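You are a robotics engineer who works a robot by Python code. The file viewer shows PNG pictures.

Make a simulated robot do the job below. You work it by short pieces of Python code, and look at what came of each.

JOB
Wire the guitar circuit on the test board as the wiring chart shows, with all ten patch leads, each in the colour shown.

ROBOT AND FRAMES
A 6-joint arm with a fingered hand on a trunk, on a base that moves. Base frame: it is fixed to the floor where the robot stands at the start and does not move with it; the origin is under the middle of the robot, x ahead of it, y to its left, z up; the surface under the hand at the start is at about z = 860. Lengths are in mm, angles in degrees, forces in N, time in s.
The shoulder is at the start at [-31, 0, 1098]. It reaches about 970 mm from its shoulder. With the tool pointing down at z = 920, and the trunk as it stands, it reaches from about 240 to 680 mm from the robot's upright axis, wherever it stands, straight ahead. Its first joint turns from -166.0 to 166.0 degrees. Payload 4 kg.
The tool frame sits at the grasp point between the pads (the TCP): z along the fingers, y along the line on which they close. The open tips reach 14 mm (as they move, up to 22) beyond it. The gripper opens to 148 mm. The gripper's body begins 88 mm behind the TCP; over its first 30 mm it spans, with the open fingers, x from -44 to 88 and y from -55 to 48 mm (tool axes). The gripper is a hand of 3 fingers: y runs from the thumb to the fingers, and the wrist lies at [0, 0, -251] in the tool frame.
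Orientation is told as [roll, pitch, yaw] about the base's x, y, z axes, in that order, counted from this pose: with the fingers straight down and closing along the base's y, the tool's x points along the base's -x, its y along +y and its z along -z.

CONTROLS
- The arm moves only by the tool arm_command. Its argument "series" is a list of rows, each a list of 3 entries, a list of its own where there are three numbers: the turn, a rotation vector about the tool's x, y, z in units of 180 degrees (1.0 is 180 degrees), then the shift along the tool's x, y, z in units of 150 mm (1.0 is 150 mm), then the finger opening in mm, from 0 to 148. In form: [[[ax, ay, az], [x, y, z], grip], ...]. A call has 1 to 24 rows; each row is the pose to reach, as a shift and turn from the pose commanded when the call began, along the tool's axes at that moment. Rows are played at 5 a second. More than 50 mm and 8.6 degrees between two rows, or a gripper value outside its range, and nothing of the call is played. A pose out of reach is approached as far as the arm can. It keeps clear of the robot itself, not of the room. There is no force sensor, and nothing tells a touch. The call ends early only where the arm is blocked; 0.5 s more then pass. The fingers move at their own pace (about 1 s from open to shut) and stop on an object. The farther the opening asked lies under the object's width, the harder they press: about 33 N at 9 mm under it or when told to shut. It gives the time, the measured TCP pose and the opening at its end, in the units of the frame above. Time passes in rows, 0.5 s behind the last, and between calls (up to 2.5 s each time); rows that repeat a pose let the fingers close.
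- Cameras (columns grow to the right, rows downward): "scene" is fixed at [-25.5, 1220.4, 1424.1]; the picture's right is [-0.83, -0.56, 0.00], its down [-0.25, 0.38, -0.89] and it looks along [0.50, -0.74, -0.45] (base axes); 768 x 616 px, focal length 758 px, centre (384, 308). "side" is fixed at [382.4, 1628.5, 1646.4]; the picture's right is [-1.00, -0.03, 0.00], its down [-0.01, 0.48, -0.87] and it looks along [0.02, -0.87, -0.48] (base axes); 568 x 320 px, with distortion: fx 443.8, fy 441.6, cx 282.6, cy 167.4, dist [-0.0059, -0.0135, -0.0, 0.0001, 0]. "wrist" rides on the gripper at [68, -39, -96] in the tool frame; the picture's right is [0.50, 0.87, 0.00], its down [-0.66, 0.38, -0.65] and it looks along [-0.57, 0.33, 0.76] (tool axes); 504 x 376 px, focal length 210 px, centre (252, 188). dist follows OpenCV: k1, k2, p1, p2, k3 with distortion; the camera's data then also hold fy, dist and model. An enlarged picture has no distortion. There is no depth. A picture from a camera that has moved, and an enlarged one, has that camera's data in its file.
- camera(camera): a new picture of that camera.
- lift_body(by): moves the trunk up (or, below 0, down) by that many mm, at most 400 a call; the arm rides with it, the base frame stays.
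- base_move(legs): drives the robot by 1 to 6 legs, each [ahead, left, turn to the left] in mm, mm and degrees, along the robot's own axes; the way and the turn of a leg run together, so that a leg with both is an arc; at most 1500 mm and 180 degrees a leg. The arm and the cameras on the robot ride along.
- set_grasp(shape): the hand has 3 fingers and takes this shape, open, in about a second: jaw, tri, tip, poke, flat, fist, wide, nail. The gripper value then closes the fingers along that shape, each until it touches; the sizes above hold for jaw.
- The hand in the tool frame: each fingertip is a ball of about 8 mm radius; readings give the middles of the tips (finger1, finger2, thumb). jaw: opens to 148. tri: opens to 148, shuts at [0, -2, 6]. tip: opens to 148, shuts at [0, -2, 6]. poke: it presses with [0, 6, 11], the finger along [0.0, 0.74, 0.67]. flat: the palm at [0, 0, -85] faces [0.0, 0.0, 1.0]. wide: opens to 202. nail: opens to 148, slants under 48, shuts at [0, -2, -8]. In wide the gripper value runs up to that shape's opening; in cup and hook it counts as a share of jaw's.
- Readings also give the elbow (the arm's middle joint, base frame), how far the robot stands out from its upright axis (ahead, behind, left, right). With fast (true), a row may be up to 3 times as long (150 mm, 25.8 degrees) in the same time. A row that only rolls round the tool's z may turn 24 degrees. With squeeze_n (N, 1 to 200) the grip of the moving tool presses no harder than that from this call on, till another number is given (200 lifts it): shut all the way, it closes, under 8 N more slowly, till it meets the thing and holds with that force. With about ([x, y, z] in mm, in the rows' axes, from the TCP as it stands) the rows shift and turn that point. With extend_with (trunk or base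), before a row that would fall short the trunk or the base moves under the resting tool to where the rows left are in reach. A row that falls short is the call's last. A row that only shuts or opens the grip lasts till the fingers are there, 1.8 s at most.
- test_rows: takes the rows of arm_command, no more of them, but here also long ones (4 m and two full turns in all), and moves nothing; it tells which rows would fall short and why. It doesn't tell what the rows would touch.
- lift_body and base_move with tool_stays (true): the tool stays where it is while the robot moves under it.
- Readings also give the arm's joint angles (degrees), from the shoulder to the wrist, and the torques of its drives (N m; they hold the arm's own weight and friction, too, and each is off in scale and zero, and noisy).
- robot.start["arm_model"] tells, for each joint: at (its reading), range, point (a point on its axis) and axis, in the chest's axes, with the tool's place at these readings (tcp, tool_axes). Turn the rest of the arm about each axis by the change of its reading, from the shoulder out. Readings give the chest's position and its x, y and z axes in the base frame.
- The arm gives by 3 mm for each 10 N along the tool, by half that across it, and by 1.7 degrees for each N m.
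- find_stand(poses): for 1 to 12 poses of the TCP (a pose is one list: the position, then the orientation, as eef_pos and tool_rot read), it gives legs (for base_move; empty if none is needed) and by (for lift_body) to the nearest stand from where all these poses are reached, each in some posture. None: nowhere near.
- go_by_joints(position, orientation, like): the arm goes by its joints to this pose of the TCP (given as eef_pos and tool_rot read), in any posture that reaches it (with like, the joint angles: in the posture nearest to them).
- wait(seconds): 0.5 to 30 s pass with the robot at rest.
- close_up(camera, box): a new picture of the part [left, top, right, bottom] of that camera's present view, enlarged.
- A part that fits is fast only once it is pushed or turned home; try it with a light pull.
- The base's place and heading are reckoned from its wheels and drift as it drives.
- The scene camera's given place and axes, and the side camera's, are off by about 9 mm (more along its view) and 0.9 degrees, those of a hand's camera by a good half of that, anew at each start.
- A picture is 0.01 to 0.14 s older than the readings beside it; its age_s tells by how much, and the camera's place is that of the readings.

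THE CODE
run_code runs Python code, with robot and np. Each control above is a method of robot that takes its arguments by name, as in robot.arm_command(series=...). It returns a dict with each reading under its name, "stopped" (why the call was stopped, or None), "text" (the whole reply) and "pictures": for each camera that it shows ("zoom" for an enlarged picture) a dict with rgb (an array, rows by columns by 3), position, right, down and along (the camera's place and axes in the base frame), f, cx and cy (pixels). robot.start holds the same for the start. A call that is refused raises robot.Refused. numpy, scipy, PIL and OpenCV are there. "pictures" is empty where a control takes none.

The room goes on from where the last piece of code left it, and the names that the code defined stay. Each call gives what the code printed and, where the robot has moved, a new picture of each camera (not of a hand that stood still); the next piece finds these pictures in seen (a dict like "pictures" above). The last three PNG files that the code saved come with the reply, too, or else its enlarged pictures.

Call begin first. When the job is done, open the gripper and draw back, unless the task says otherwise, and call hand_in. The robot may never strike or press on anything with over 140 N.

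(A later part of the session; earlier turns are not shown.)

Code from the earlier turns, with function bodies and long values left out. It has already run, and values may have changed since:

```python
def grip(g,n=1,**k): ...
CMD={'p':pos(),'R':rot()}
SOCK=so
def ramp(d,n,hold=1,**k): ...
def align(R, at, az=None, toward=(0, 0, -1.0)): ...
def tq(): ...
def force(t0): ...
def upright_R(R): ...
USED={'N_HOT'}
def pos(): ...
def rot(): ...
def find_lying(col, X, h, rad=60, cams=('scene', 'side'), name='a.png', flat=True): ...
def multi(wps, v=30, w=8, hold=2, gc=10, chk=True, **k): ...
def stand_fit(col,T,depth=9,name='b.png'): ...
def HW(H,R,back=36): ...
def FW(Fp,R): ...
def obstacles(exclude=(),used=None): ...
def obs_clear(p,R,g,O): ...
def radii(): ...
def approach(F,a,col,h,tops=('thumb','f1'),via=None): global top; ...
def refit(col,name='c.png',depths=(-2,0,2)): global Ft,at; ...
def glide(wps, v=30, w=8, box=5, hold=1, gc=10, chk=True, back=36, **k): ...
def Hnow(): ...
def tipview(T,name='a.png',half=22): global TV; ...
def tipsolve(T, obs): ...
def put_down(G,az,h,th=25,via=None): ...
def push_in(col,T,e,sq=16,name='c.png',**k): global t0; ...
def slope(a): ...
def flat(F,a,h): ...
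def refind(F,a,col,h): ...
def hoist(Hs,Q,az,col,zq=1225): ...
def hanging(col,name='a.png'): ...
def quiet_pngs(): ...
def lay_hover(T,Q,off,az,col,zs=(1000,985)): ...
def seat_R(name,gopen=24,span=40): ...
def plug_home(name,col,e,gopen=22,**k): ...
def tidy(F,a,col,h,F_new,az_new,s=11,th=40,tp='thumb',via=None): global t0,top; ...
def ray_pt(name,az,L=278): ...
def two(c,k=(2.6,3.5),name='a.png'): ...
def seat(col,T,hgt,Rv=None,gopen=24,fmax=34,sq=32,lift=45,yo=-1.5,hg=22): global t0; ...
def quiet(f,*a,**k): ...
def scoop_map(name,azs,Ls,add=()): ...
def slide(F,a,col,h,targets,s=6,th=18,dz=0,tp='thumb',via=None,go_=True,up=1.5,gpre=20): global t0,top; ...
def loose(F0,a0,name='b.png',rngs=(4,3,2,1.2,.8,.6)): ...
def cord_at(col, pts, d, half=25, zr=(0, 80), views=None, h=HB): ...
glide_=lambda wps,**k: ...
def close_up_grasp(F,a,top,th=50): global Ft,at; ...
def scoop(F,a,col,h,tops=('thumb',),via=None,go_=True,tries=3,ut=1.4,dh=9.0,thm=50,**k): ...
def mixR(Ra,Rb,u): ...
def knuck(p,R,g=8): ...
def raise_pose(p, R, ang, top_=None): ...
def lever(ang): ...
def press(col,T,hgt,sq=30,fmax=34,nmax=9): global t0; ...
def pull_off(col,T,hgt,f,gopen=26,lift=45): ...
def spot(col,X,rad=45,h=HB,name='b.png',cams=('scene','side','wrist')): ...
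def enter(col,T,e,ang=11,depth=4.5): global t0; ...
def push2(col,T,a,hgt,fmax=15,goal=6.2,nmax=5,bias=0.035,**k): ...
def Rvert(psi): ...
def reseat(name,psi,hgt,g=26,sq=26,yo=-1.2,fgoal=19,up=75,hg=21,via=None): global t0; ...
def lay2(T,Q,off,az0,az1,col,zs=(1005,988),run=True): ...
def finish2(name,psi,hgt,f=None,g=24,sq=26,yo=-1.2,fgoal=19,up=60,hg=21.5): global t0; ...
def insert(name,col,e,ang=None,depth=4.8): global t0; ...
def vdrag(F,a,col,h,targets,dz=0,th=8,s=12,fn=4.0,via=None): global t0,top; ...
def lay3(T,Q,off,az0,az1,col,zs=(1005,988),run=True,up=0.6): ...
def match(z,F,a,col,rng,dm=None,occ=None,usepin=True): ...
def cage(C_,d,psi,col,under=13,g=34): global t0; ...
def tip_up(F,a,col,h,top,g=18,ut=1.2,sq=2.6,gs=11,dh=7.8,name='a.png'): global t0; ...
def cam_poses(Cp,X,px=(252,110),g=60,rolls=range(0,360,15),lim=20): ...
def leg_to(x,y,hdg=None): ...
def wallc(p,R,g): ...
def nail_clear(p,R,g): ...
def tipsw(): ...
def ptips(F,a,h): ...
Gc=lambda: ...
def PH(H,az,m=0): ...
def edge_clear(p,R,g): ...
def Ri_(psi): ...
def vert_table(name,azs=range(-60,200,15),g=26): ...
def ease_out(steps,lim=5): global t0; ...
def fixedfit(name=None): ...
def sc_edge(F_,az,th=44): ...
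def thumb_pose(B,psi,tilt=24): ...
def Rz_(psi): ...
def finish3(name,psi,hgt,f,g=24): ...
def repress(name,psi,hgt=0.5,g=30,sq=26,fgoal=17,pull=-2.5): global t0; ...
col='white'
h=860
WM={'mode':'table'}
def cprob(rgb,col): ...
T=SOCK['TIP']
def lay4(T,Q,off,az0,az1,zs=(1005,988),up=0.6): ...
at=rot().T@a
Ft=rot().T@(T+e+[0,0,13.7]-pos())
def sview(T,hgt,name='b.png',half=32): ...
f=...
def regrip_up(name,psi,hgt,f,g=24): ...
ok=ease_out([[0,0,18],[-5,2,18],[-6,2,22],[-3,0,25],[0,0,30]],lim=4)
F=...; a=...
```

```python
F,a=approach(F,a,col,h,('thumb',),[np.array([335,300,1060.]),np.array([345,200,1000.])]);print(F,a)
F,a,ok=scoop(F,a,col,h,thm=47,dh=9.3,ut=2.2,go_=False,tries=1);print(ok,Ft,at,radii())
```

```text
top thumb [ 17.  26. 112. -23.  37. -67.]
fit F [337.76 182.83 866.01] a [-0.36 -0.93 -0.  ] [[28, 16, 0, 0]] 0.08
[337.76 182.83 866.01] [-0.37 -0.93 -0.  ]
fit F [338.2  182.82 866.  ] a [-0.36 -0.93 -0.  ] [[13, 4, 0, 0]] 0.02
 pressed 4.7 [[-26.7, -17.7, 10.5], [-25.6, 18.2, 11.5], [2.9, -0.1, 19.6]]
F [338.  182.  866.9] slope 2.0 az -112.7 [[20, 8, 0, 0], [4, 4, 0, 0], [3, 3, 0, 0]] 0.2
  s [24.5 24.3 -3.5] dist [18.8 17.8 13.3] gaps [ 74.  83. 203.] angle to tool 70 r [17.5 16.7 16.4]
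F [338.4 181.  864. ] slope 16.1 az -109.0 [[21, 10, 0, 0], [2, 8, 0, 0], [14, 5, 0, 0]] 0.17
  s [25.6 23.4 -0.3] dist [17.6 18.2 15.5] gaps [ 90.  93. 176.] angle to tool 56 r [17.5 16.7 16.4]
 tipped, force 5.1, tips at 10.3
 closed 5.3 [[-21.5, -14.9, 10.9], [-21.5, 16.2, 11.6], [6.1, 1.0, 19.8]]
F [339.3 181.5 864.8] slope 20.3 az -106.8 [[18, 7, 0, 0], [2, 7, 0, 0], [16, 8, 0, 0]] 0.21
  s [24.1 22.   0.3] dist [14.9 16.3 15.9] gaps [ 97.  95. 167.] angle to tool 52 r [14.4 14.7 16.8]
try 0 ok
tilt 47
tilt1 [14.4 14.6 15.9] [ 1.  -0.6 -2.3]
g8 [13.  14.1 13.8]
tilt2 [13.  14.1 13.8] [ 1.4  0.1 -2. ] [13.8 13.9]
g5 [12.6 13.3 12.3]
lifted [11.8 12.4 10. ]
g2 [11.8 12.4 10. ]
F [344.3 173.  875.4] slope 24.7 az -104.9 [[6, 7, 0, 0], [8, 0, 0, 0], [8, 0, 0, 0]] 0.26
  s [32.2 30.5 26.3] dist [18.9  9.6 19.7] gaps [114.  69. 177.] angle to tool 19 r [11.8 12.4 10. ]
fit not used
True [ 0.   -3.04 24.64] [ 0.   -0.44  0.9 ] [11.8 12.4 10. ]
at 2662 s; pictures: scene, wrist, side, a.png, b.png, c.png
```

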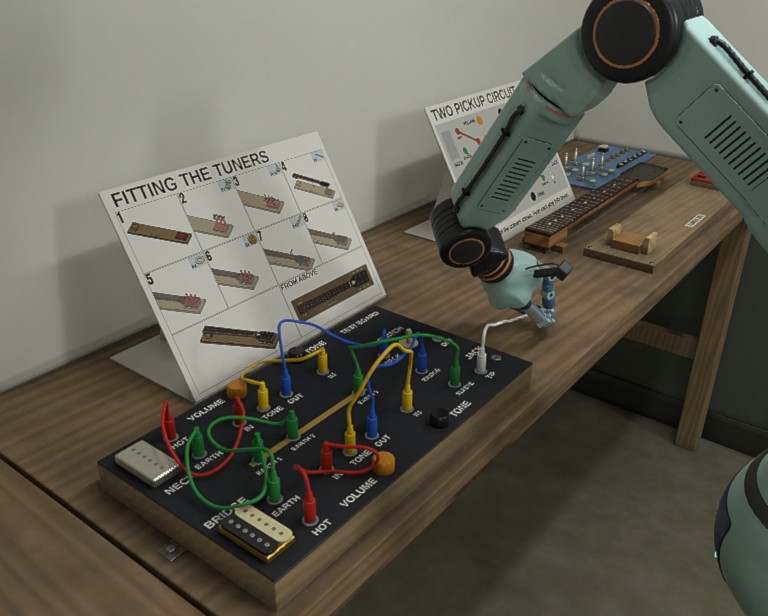

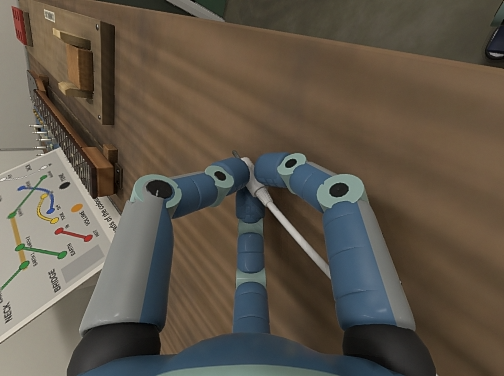

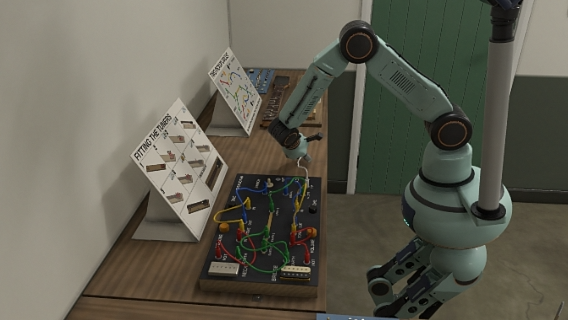

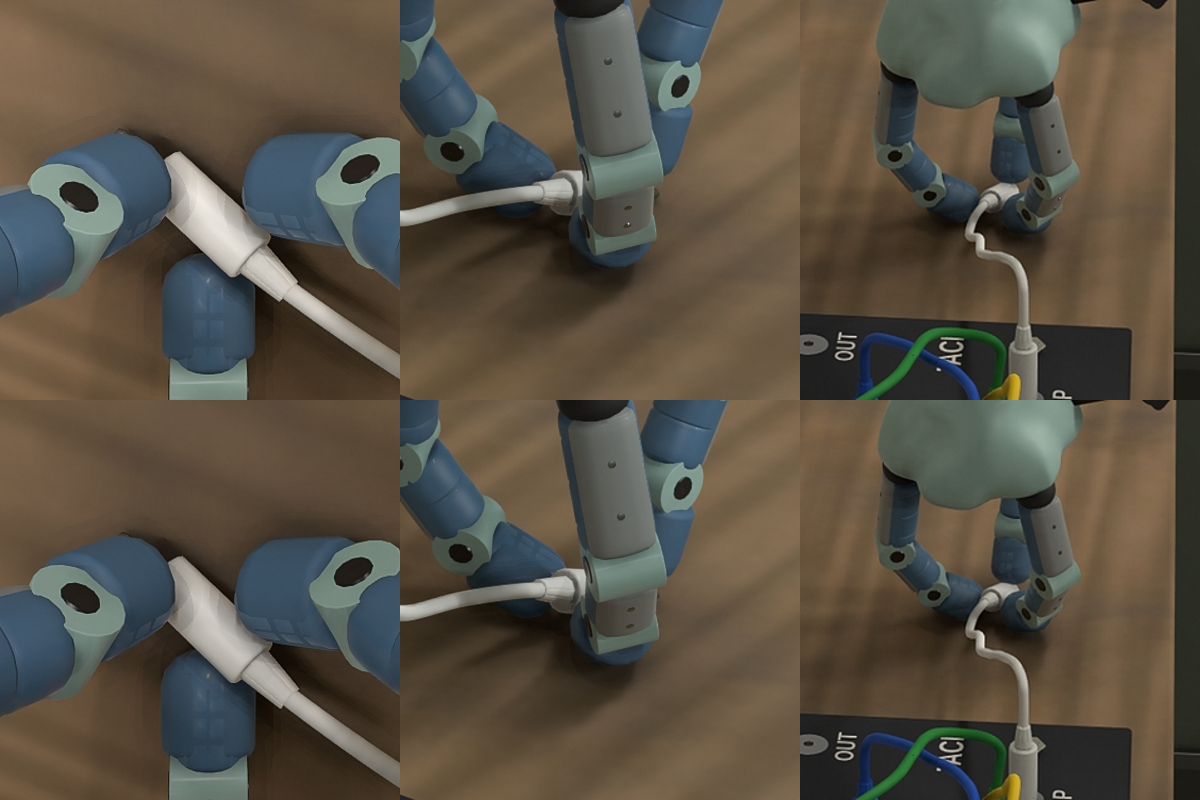

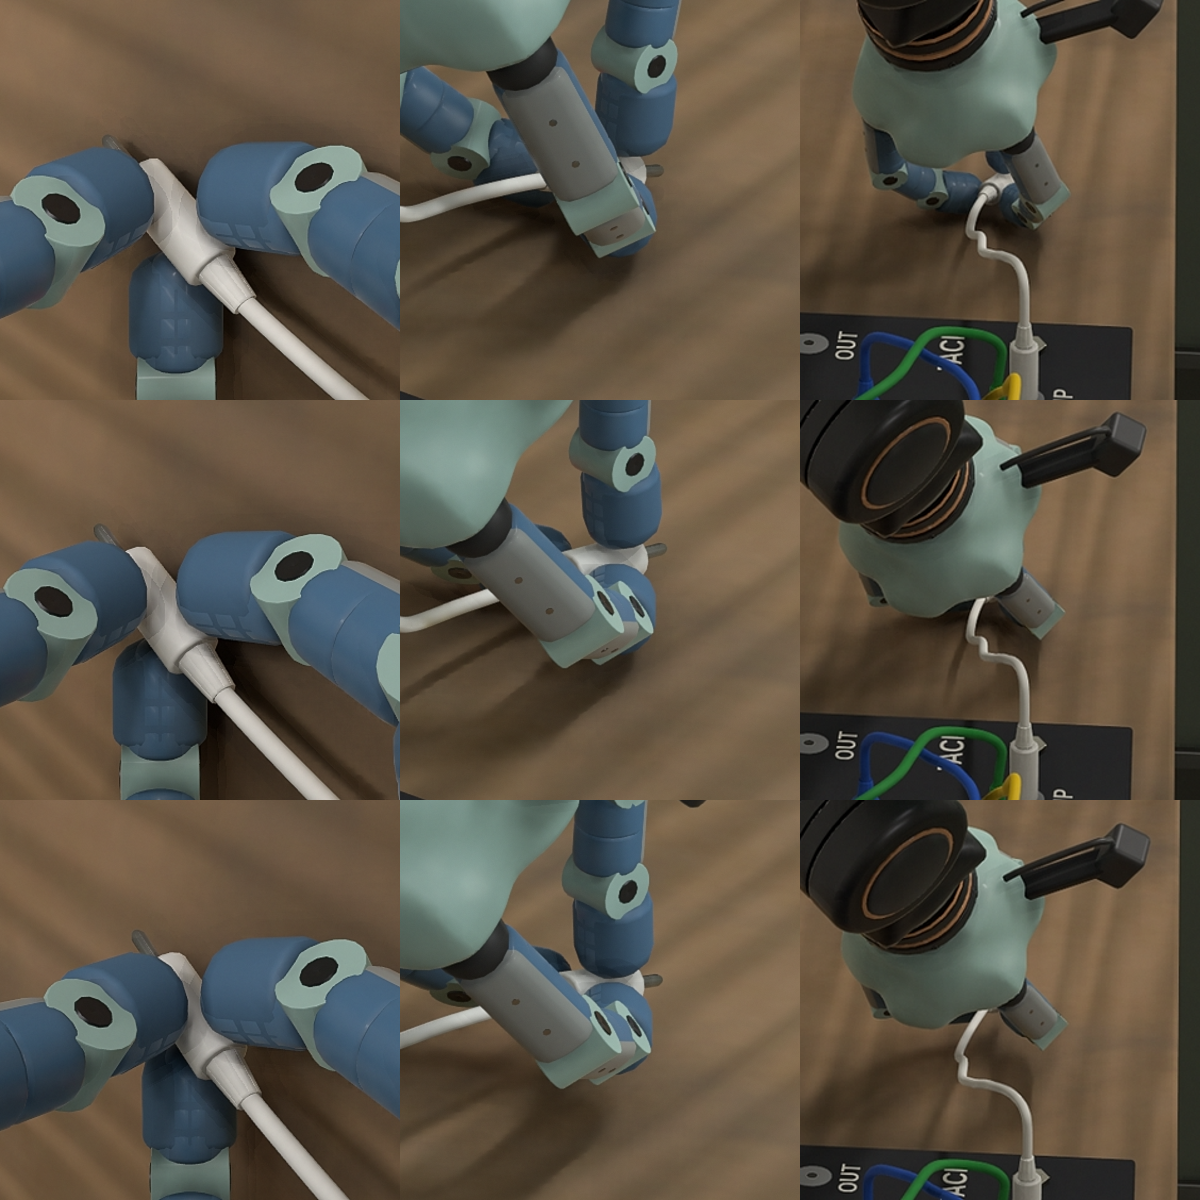

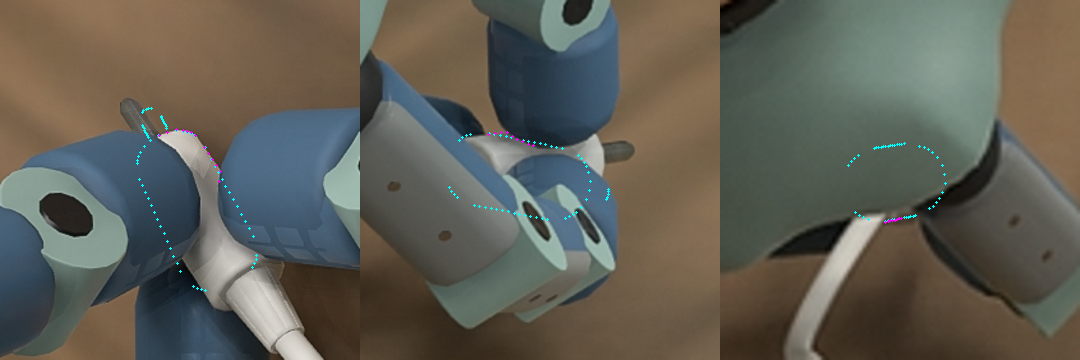

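```python
at=np.array([0,-0.53,0.848]);Ft=np.array([0,-6,23.]);T=SOCK['SW_OUT']
H0=Hnow();R_=rot();Rv=upright_R(R_);Ri=align(Rv,at,68)
glide([HW(H0+[2,10,22],R_),HW([378,255,965],mixR(R_,Rv,.7)),HW([405,290,995],Rv),HW([422,315,990],Ri)],v=14,w=7,box=2,squeeze_n=12,hold=2)
print(radii());refit(col);two([400,370,950],(3,4),'a.png')
```

```text
[11.8 13.  10. ]
F [421.4 314.8 956.9] slope 88.5 az -2.6 [[9, 4, 0, 0], [12, 13, 0, 0], [13, 14, 0, 0]] 0.18
  s [23.4 22.8 13.8] dist [13.7 14.7 15.5] gaps [156. 110.  94.] angle to tool 32 r [11.8 13.  10. ]
at 2666 s; pictures: scene, wrist, side, c.png, a.png
```

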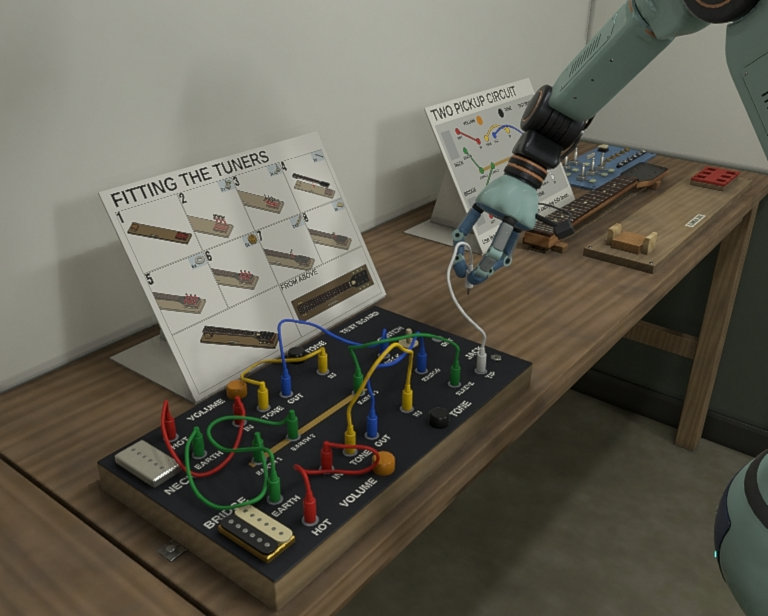

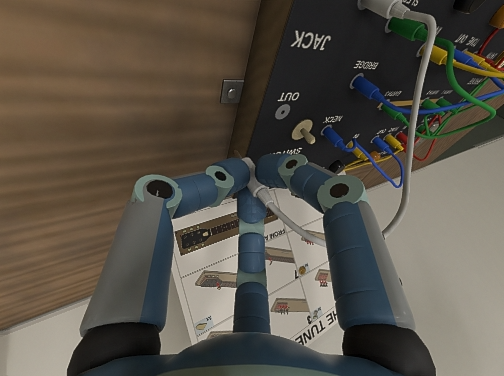

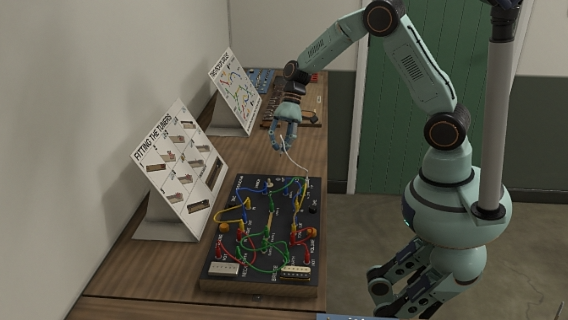

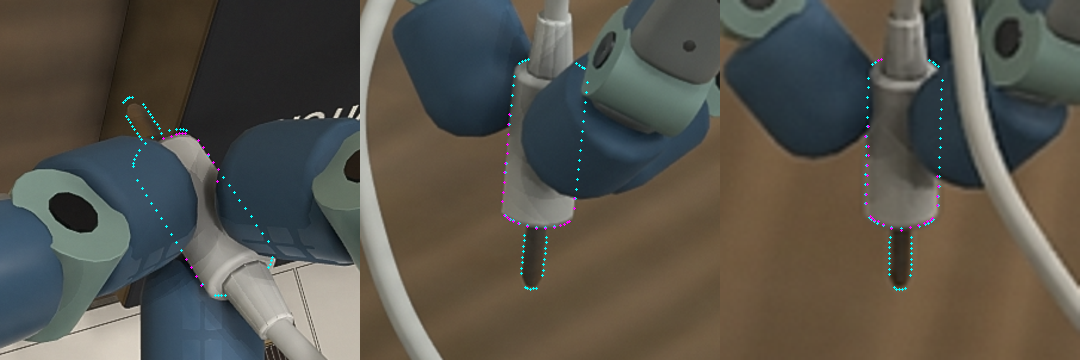

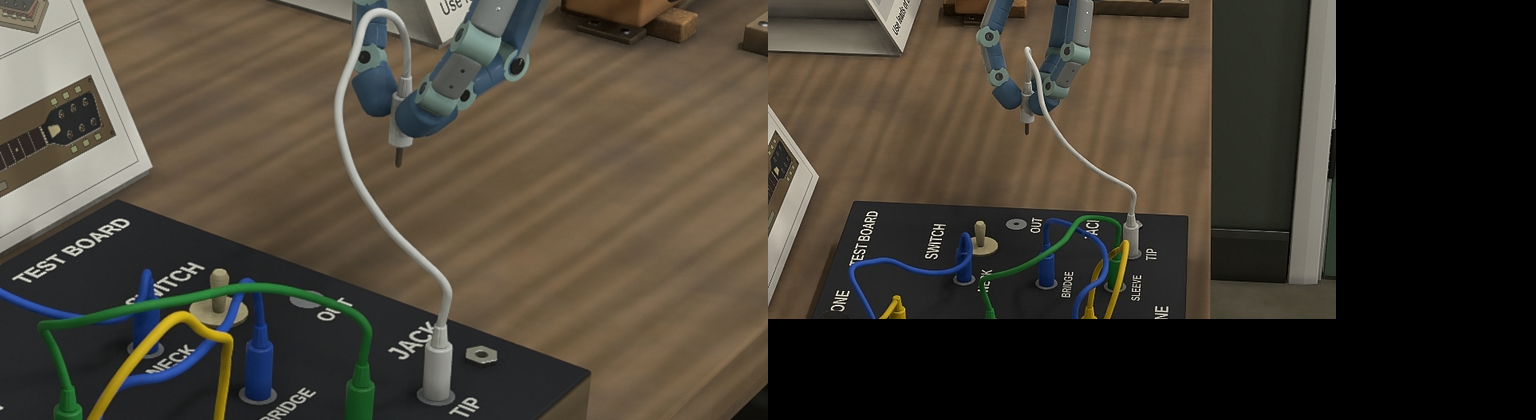

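```python
Ri=align(rot(),at,64);print({k:round(v) for k,v in obs_clear(*FW(T+[0,0,4],Ri),10,obstacles(['SW_OUT'])).items() if v<25})
glide([FW(T+[-2,-35,45],Ri),FW(T+[0,-4,33],Ri),FW(T+[0,0,13.7+6],Ri)],v=10,w=6,box=1,squeeze_n=12,hold=3)
print(radii(),(pos()+rot()@(Ft+13.7*at)-T).round(1));two([400,410,950],(3.5,4.5),'b.png');tipview(T,half=18)
```

```text
{}
[11.8 13.  10.1] [ 1.8 -0.5  6.2]
at 2669 s; pictures: scene, wrist, side, b.png, a.png
```

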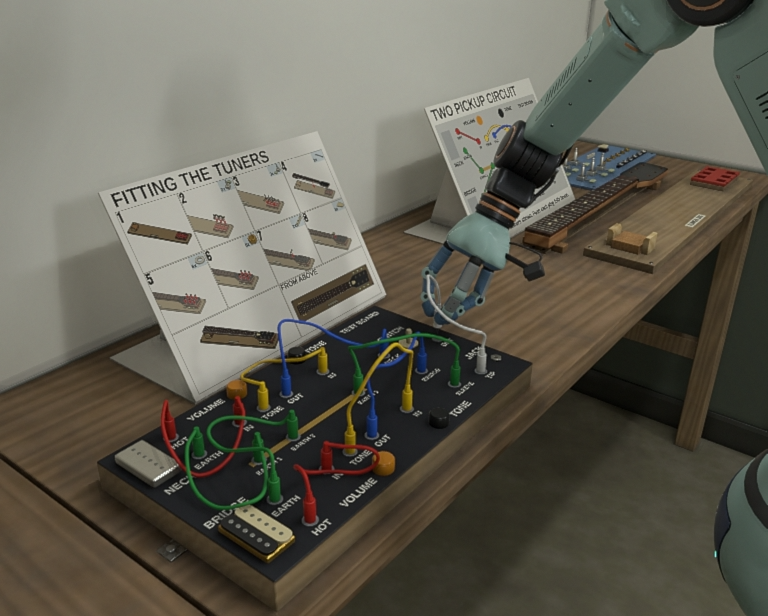

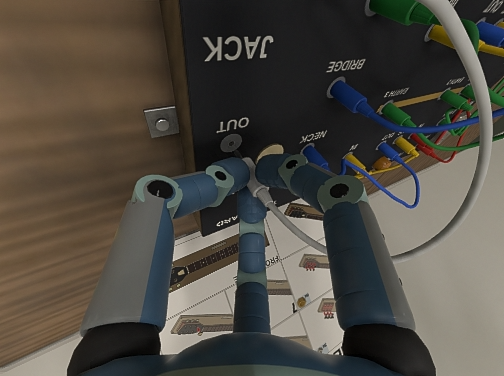

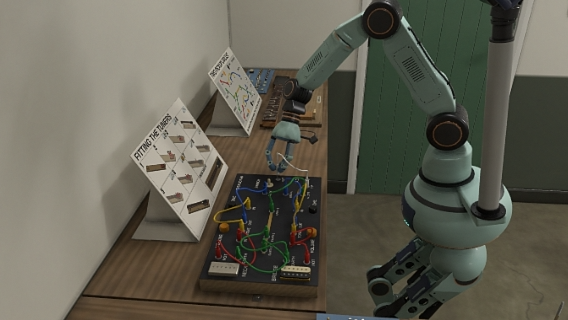

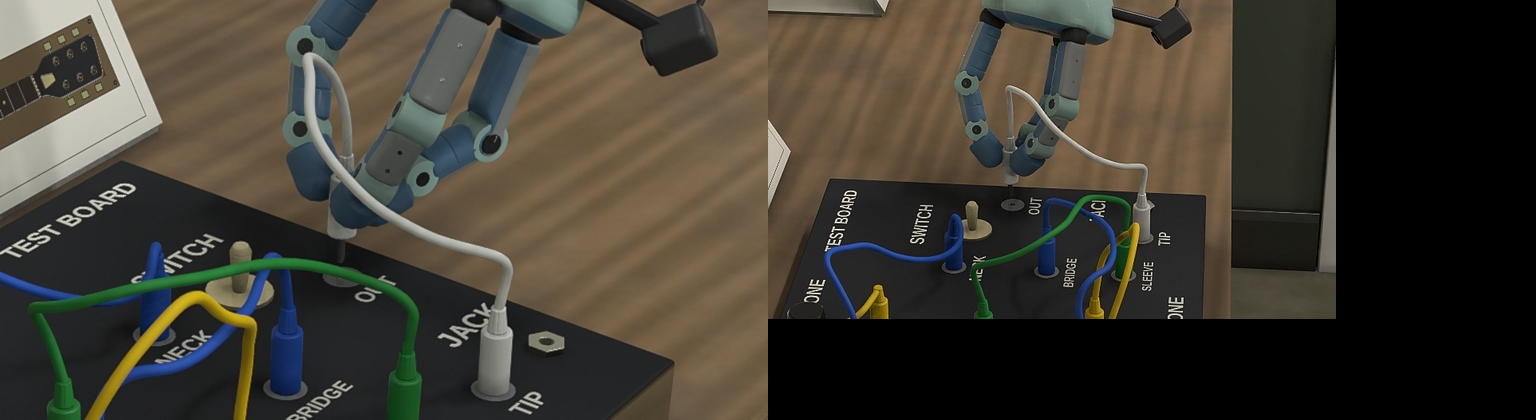

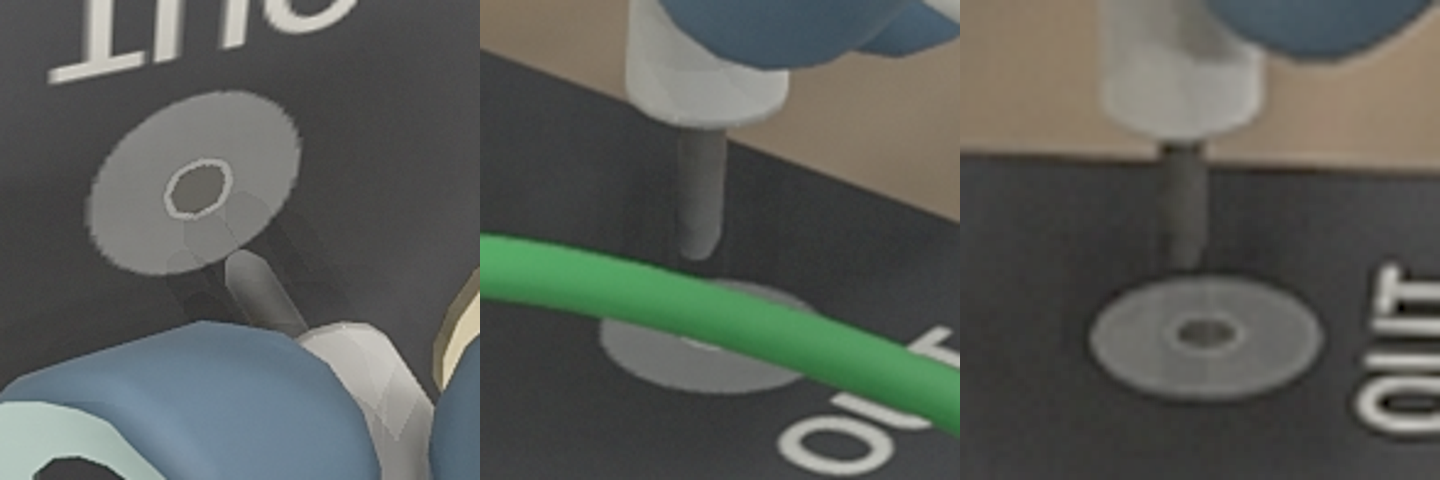

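```python
e=tipsolve(T,[(250-198,275-188),(699-715,238-327),(1185-1206,245-333)])
ramp((np.array([0,0,2.0])-e)*[.8,.8,1],2,hold=3);print(radii());tipview(T,half=16)
```

```text
tip-hole [1.6  0.59 5.86] [-0.8 -6.2 -1.9 -6.  -1.4  1. ]
[10.8 13.  11. ]
at 2670 s; pictures: scene, wrist, side, a.png
```

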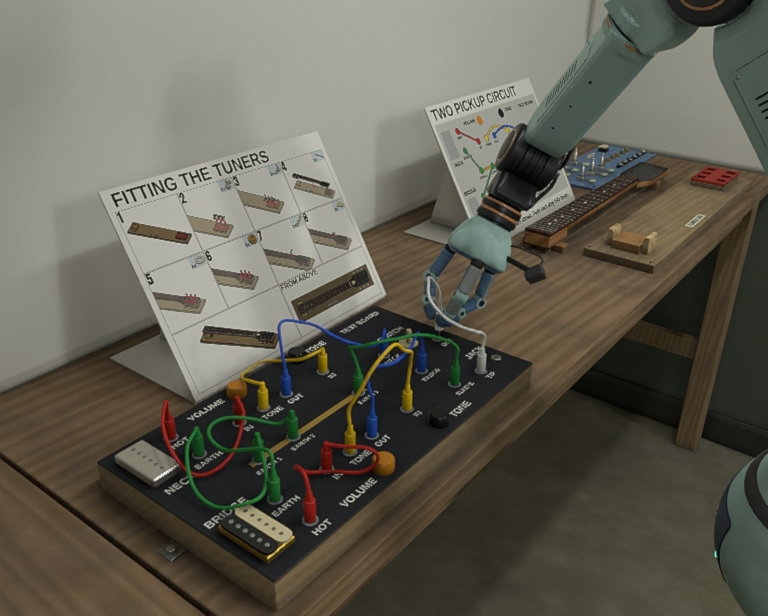

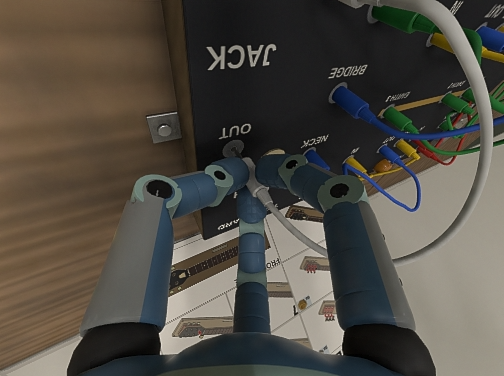

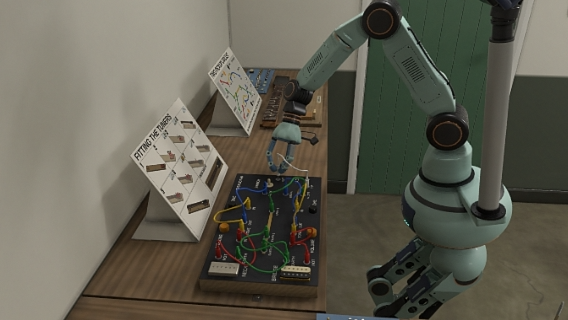

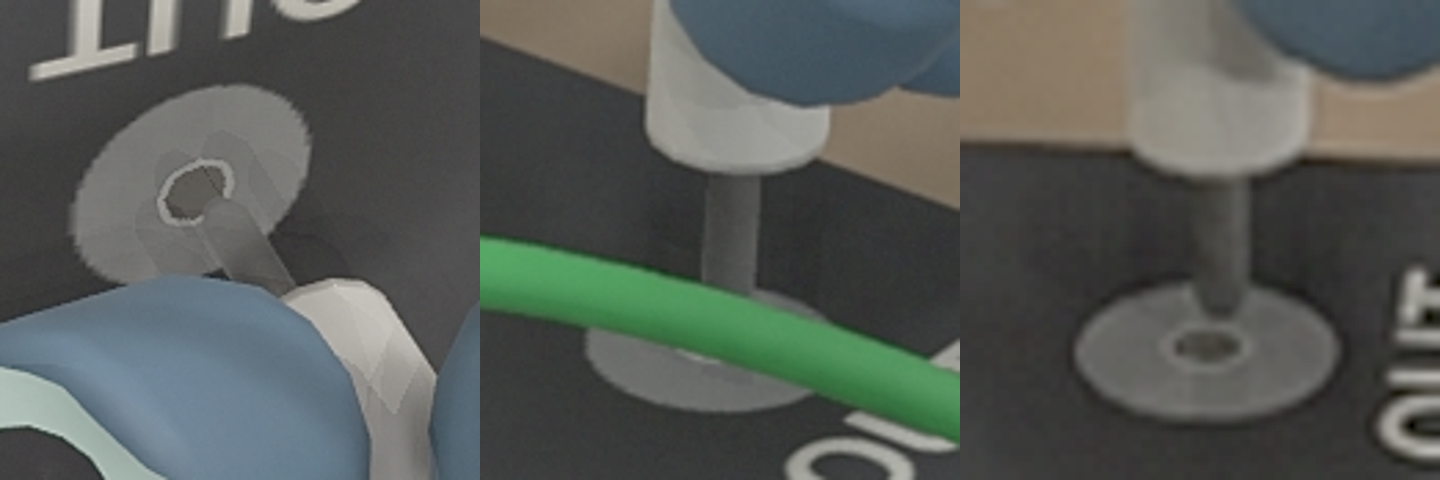

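```python
e=tipsolve(T,[(230-197,226-192),(726-715,None),(1221-1207,293-345)])
Ft=rot().T@(T+e+[0,0,13.7]-pos())
t0=tq();ramp([-e[0]*.6,-e[1]*.6,-1],1,hold=1);ramp([0,0,-e[2]-3.8],2,hold=1);f=force(t0);print(f.round(1),radii(),(pos()+rot()@Ft-T).round(1))
tipview(T,half=22);sview(T,10.3)
```

```text
tip-hole [-0.83  0.38  2.34] [ 0.1 -2.7 -0.2 -1.9 -2. ]
[ 0.8 -0.2  2.4] [11.3 13.  11. ] [-0.7  1.6  9. ]
at 2671 s; pictures: scene, wrist, side, a.png, b.png
```

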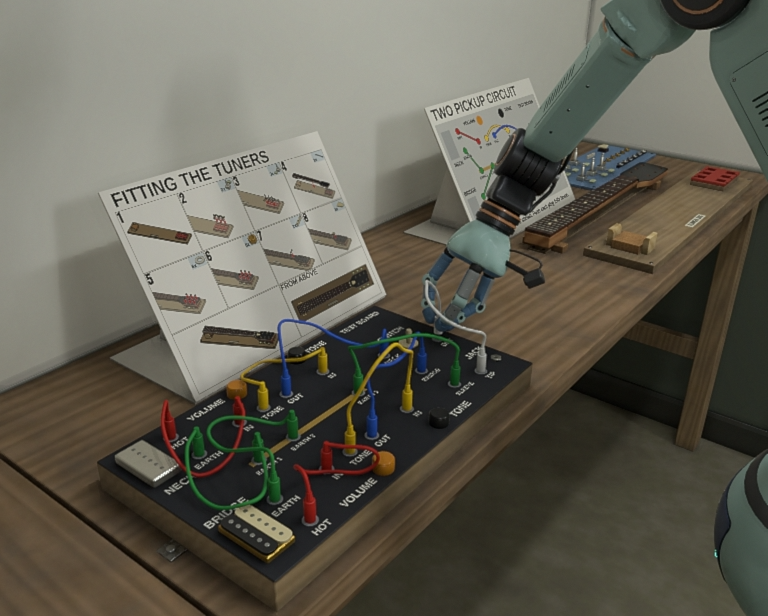

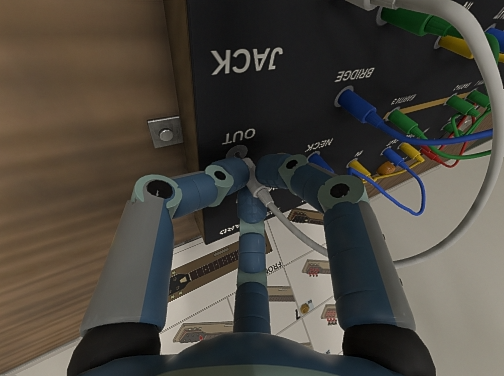

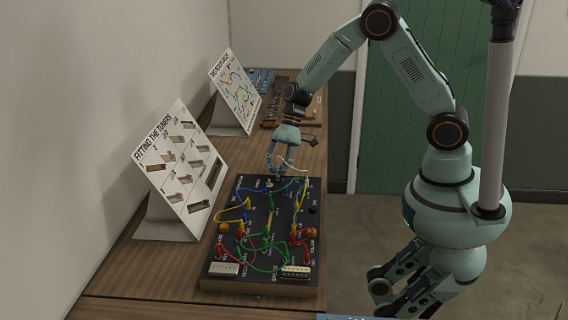

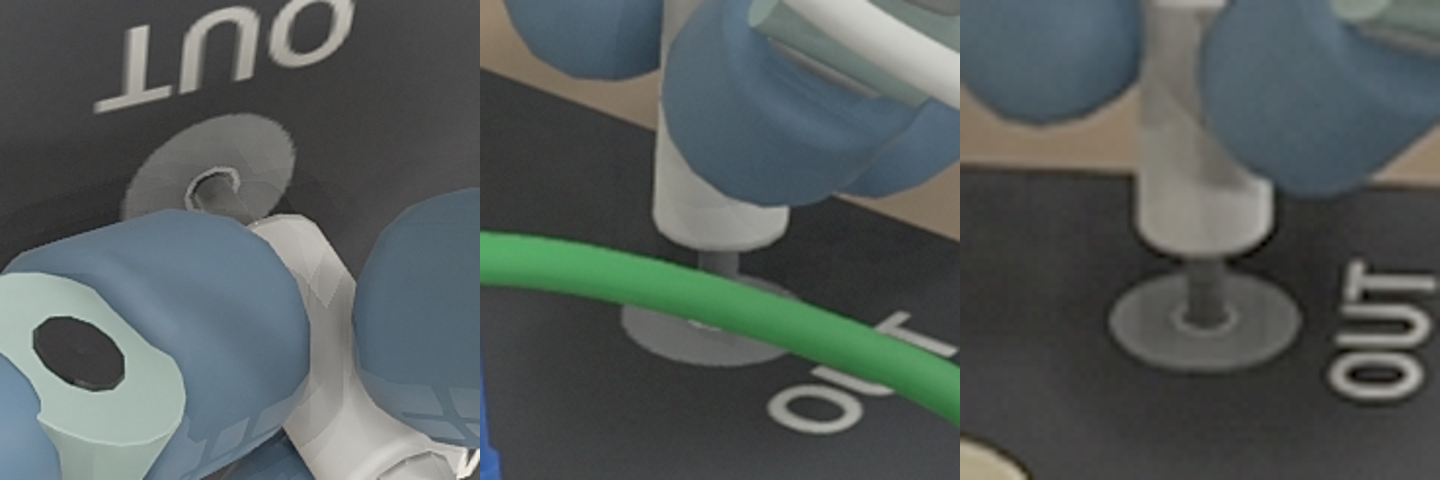

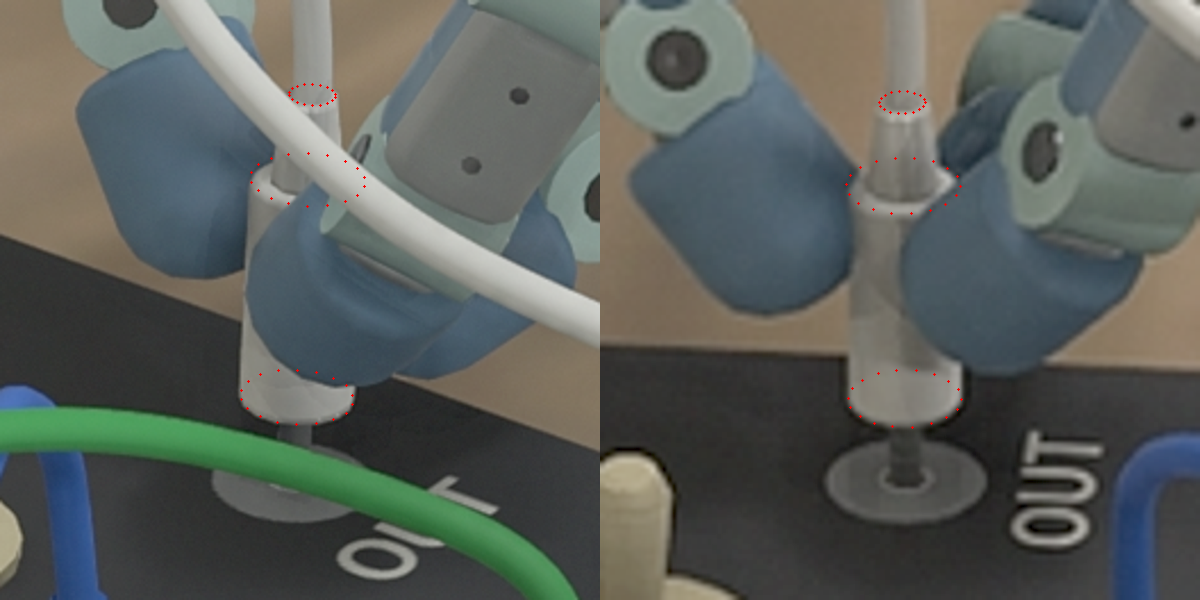

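```python
WM['mode']='board';lever(10);print(force(t0).round(1),radii());ramp([0,0,-3.2],2,hold=1);f=force(t0);print(f.round(1),radii());Fs,a2,info=stand_fit(col,T,6,name='a.png');sview(T,7.7)
```

```text
[0.  0.9 0.9] [11.3 12.7 10. ]
[-0.4  0.3  6.3] [11.2 12.3  8.8]
  standing: front height 8.83 a [ 0.05  0.   -1.  ] [[8, 12, 0, 0], [6, 13, 0, 0]] 0.1
at 2673 s; pictures: scene, wrist, side, a.png, b.png
```

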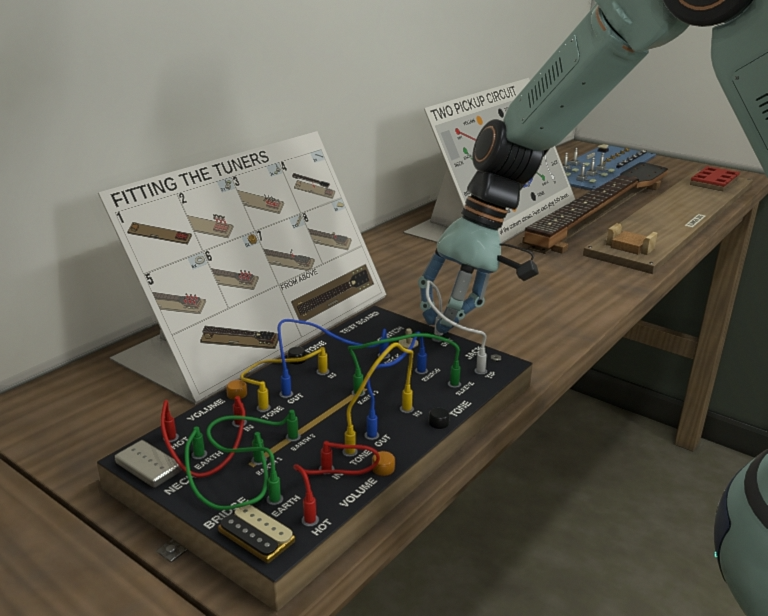

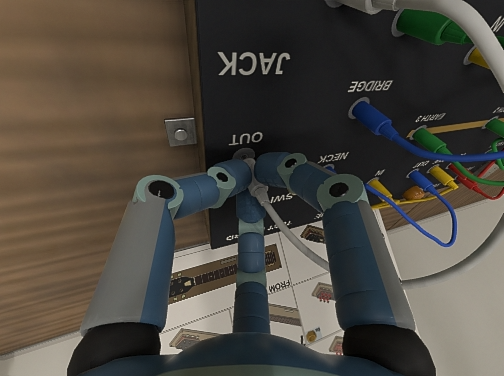

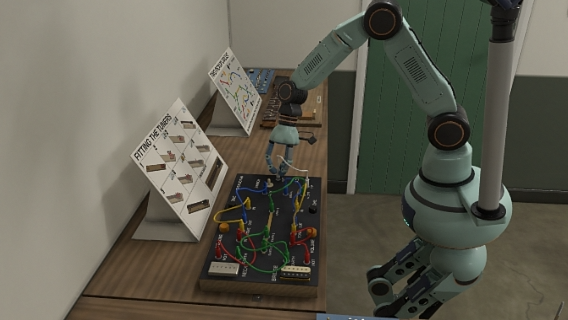

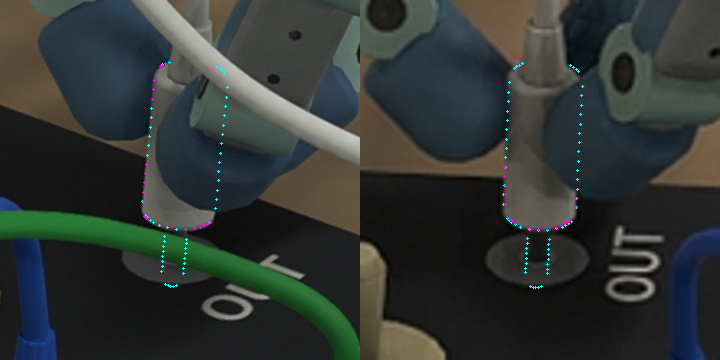

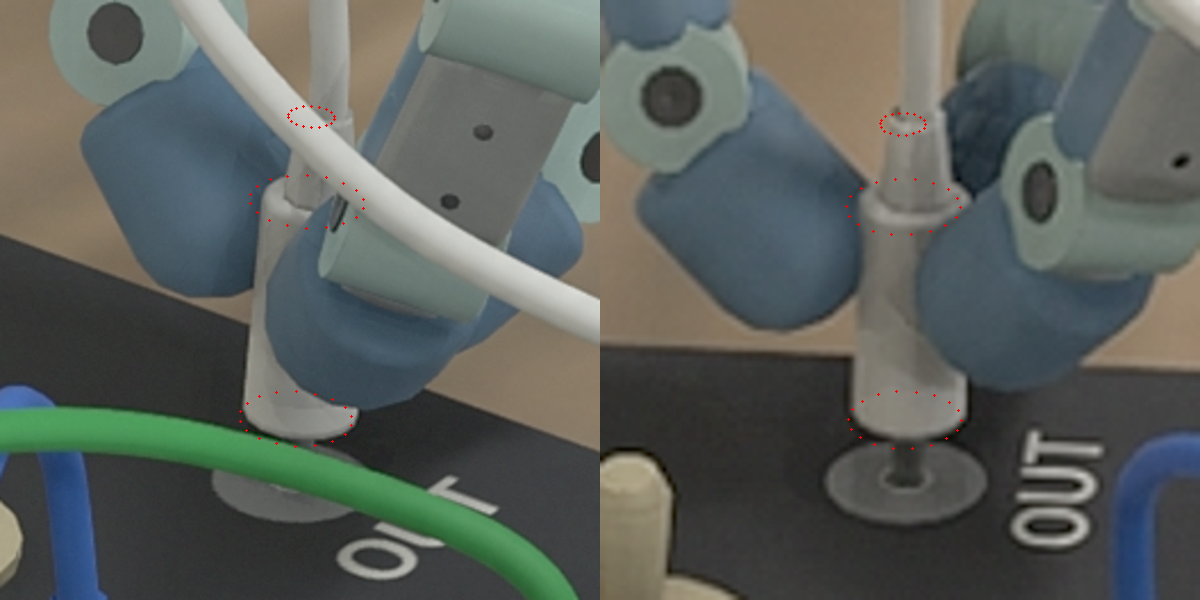

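```python
a,hgt,f=push2(col,T,a2,Fs[2]-T[2],goal=5.8,nmax=3,bias=0.02);print(a,hgt,f);sview(T,hgt)
```

```text
standing: front height 6.19 a [ 0.03  0.01 -1.  ] [[6, 4, 0, 0], [5, 13, 0, 0]] 0.06
   force [-0.8  0.3 10. ] [11.2 12.   8.8]
  standing: front height 5.51 a [ 0.01  0.01 -1.  ] [[6, 2, 0, 0], [4, 13, 0, 0]] 0.06
   force [-2.   0.2 13.1] [12.  12.3  8.2]
[ 0.    0.01 -1.  ] 5.510830212964493 [-2.    0.24 13.09]
at 2675 s; pictures: scene, wrist, side, c.png, b.png
```

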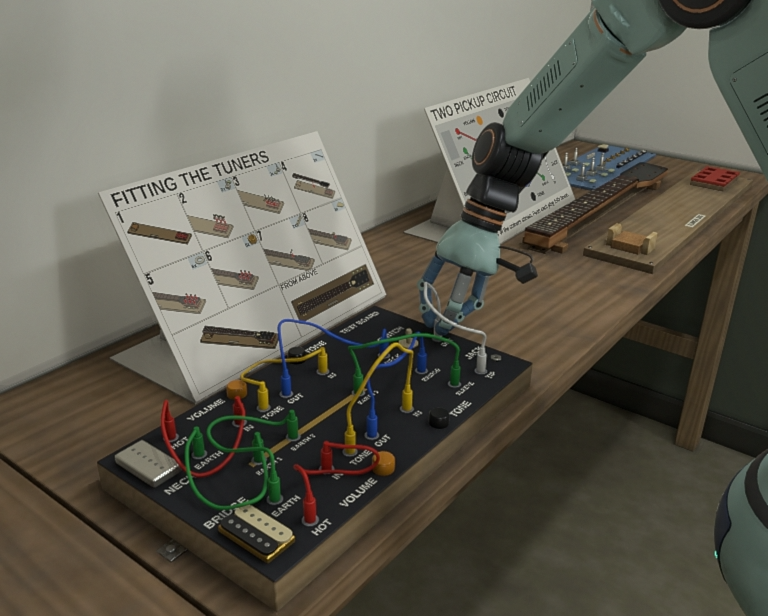

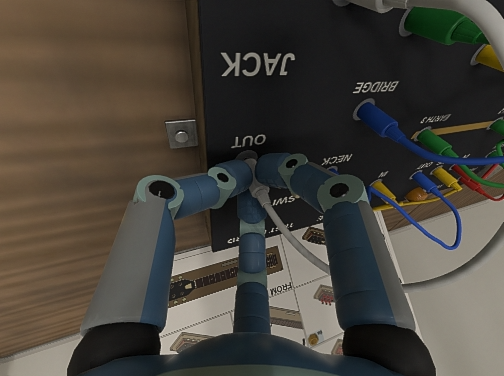

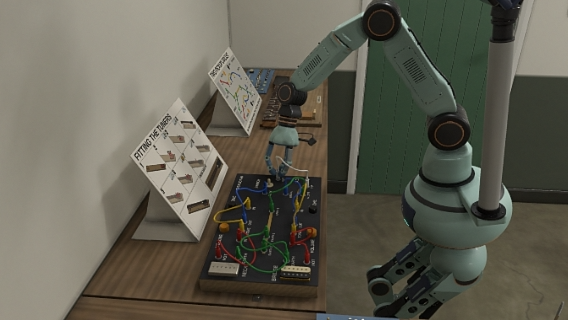

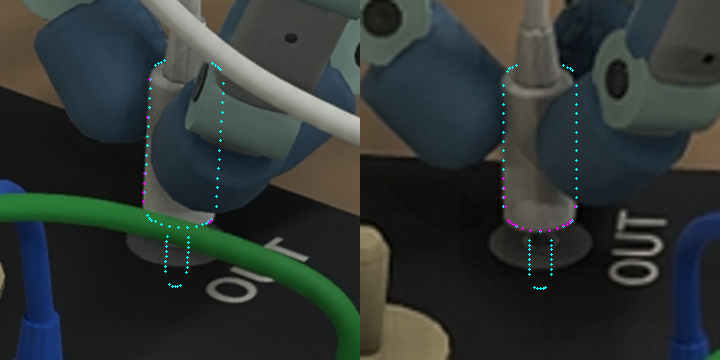

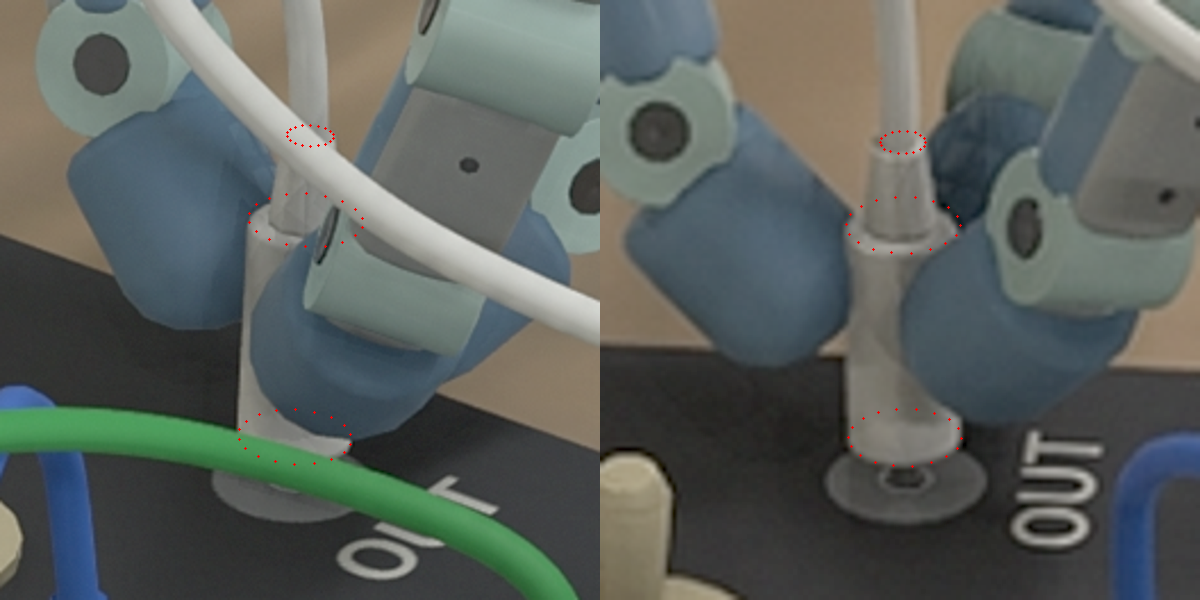

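```python
regrip_up('SW_OUT',60,hgt,f)
repress('SW_OUT',60,5.4,g=26,fgoal=21);USED.add('SW_OUT');sview(T,0);two([400,410,950],(3.5,4.5),'a.png')
```

```text
SW_OUT {}
 grip [-1.5  1.1 -6.6] [ 9.7 12.7  8.6]
  standing: front height 4.40 a [ 0.  0. -1.] [[0, 0, 0, 0], [0, 0, 0, 0]] 0.0
   force [-1.9  0.3  9.2] slip 0.8 [10.4 12.7  7.8]
  standing: front height 3.40 a [ 0.  0. -1.] [[0, 0, 0, 0], [0, 0, 0, 0]] 0.0
   force [-2.   0.  13.4] slip 0.1 [10.4 12.7  7.8]
  standing: front height 2.40 a [ 0.  0. -1.] [[0, 0, 0, 0], [0, 0, 0, 0]] 0.0
   force [-2.8  0.4 18.6] slip -0.2 [10.4 12.7  7.8]
  standing: front height 1.40 a [ 0.  0. -1.] [[0, 0, 0, 0], [0, 0, 0, 0]] 0.0
   force [-3.5  0.1 15.9] slip 2.4 [10.4 12.7  7.8]
  standing: front height 0.40 a [ 0.  0. -1.] [[0, 0, 0, 0], [0, 0, 0, 0]] 0.0
   force [-3.3  0.5 15.2] slip 1.5 [10.4 12.7  7.8]
  standing: front height 0.00 a [ 0.  0. -1.] [[0, 0, 0, 0], [0, 0, 0, 0]] 0.0
   force [-2.9  0.3 17.2] slip 1.2 [10.4 12.7  7.8]
  standing: front height 0.00 a [ 0.  0. -1.] [[0, 0, 0, 0], [0, 0, 0, 0]] 0.0
   force [-4.5 -0.7 20.9] slip 1.4 [10.4 12.7  7.8]
  standing: front height 0.00 a [ 0.  0. -1.] [[0, 0, 0, 0], [0, 0, 0, 0]] 0.0
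   force [-3.7 -0.4 28.1] slip 3.2 [ 9.4 12.7  7.8]
   pull 8.3   pull 4.2   pull 1.9   pull 4.2   pull -0.1
at 2694 s; pictures: scene, wrist, side, b.png, a.png
```

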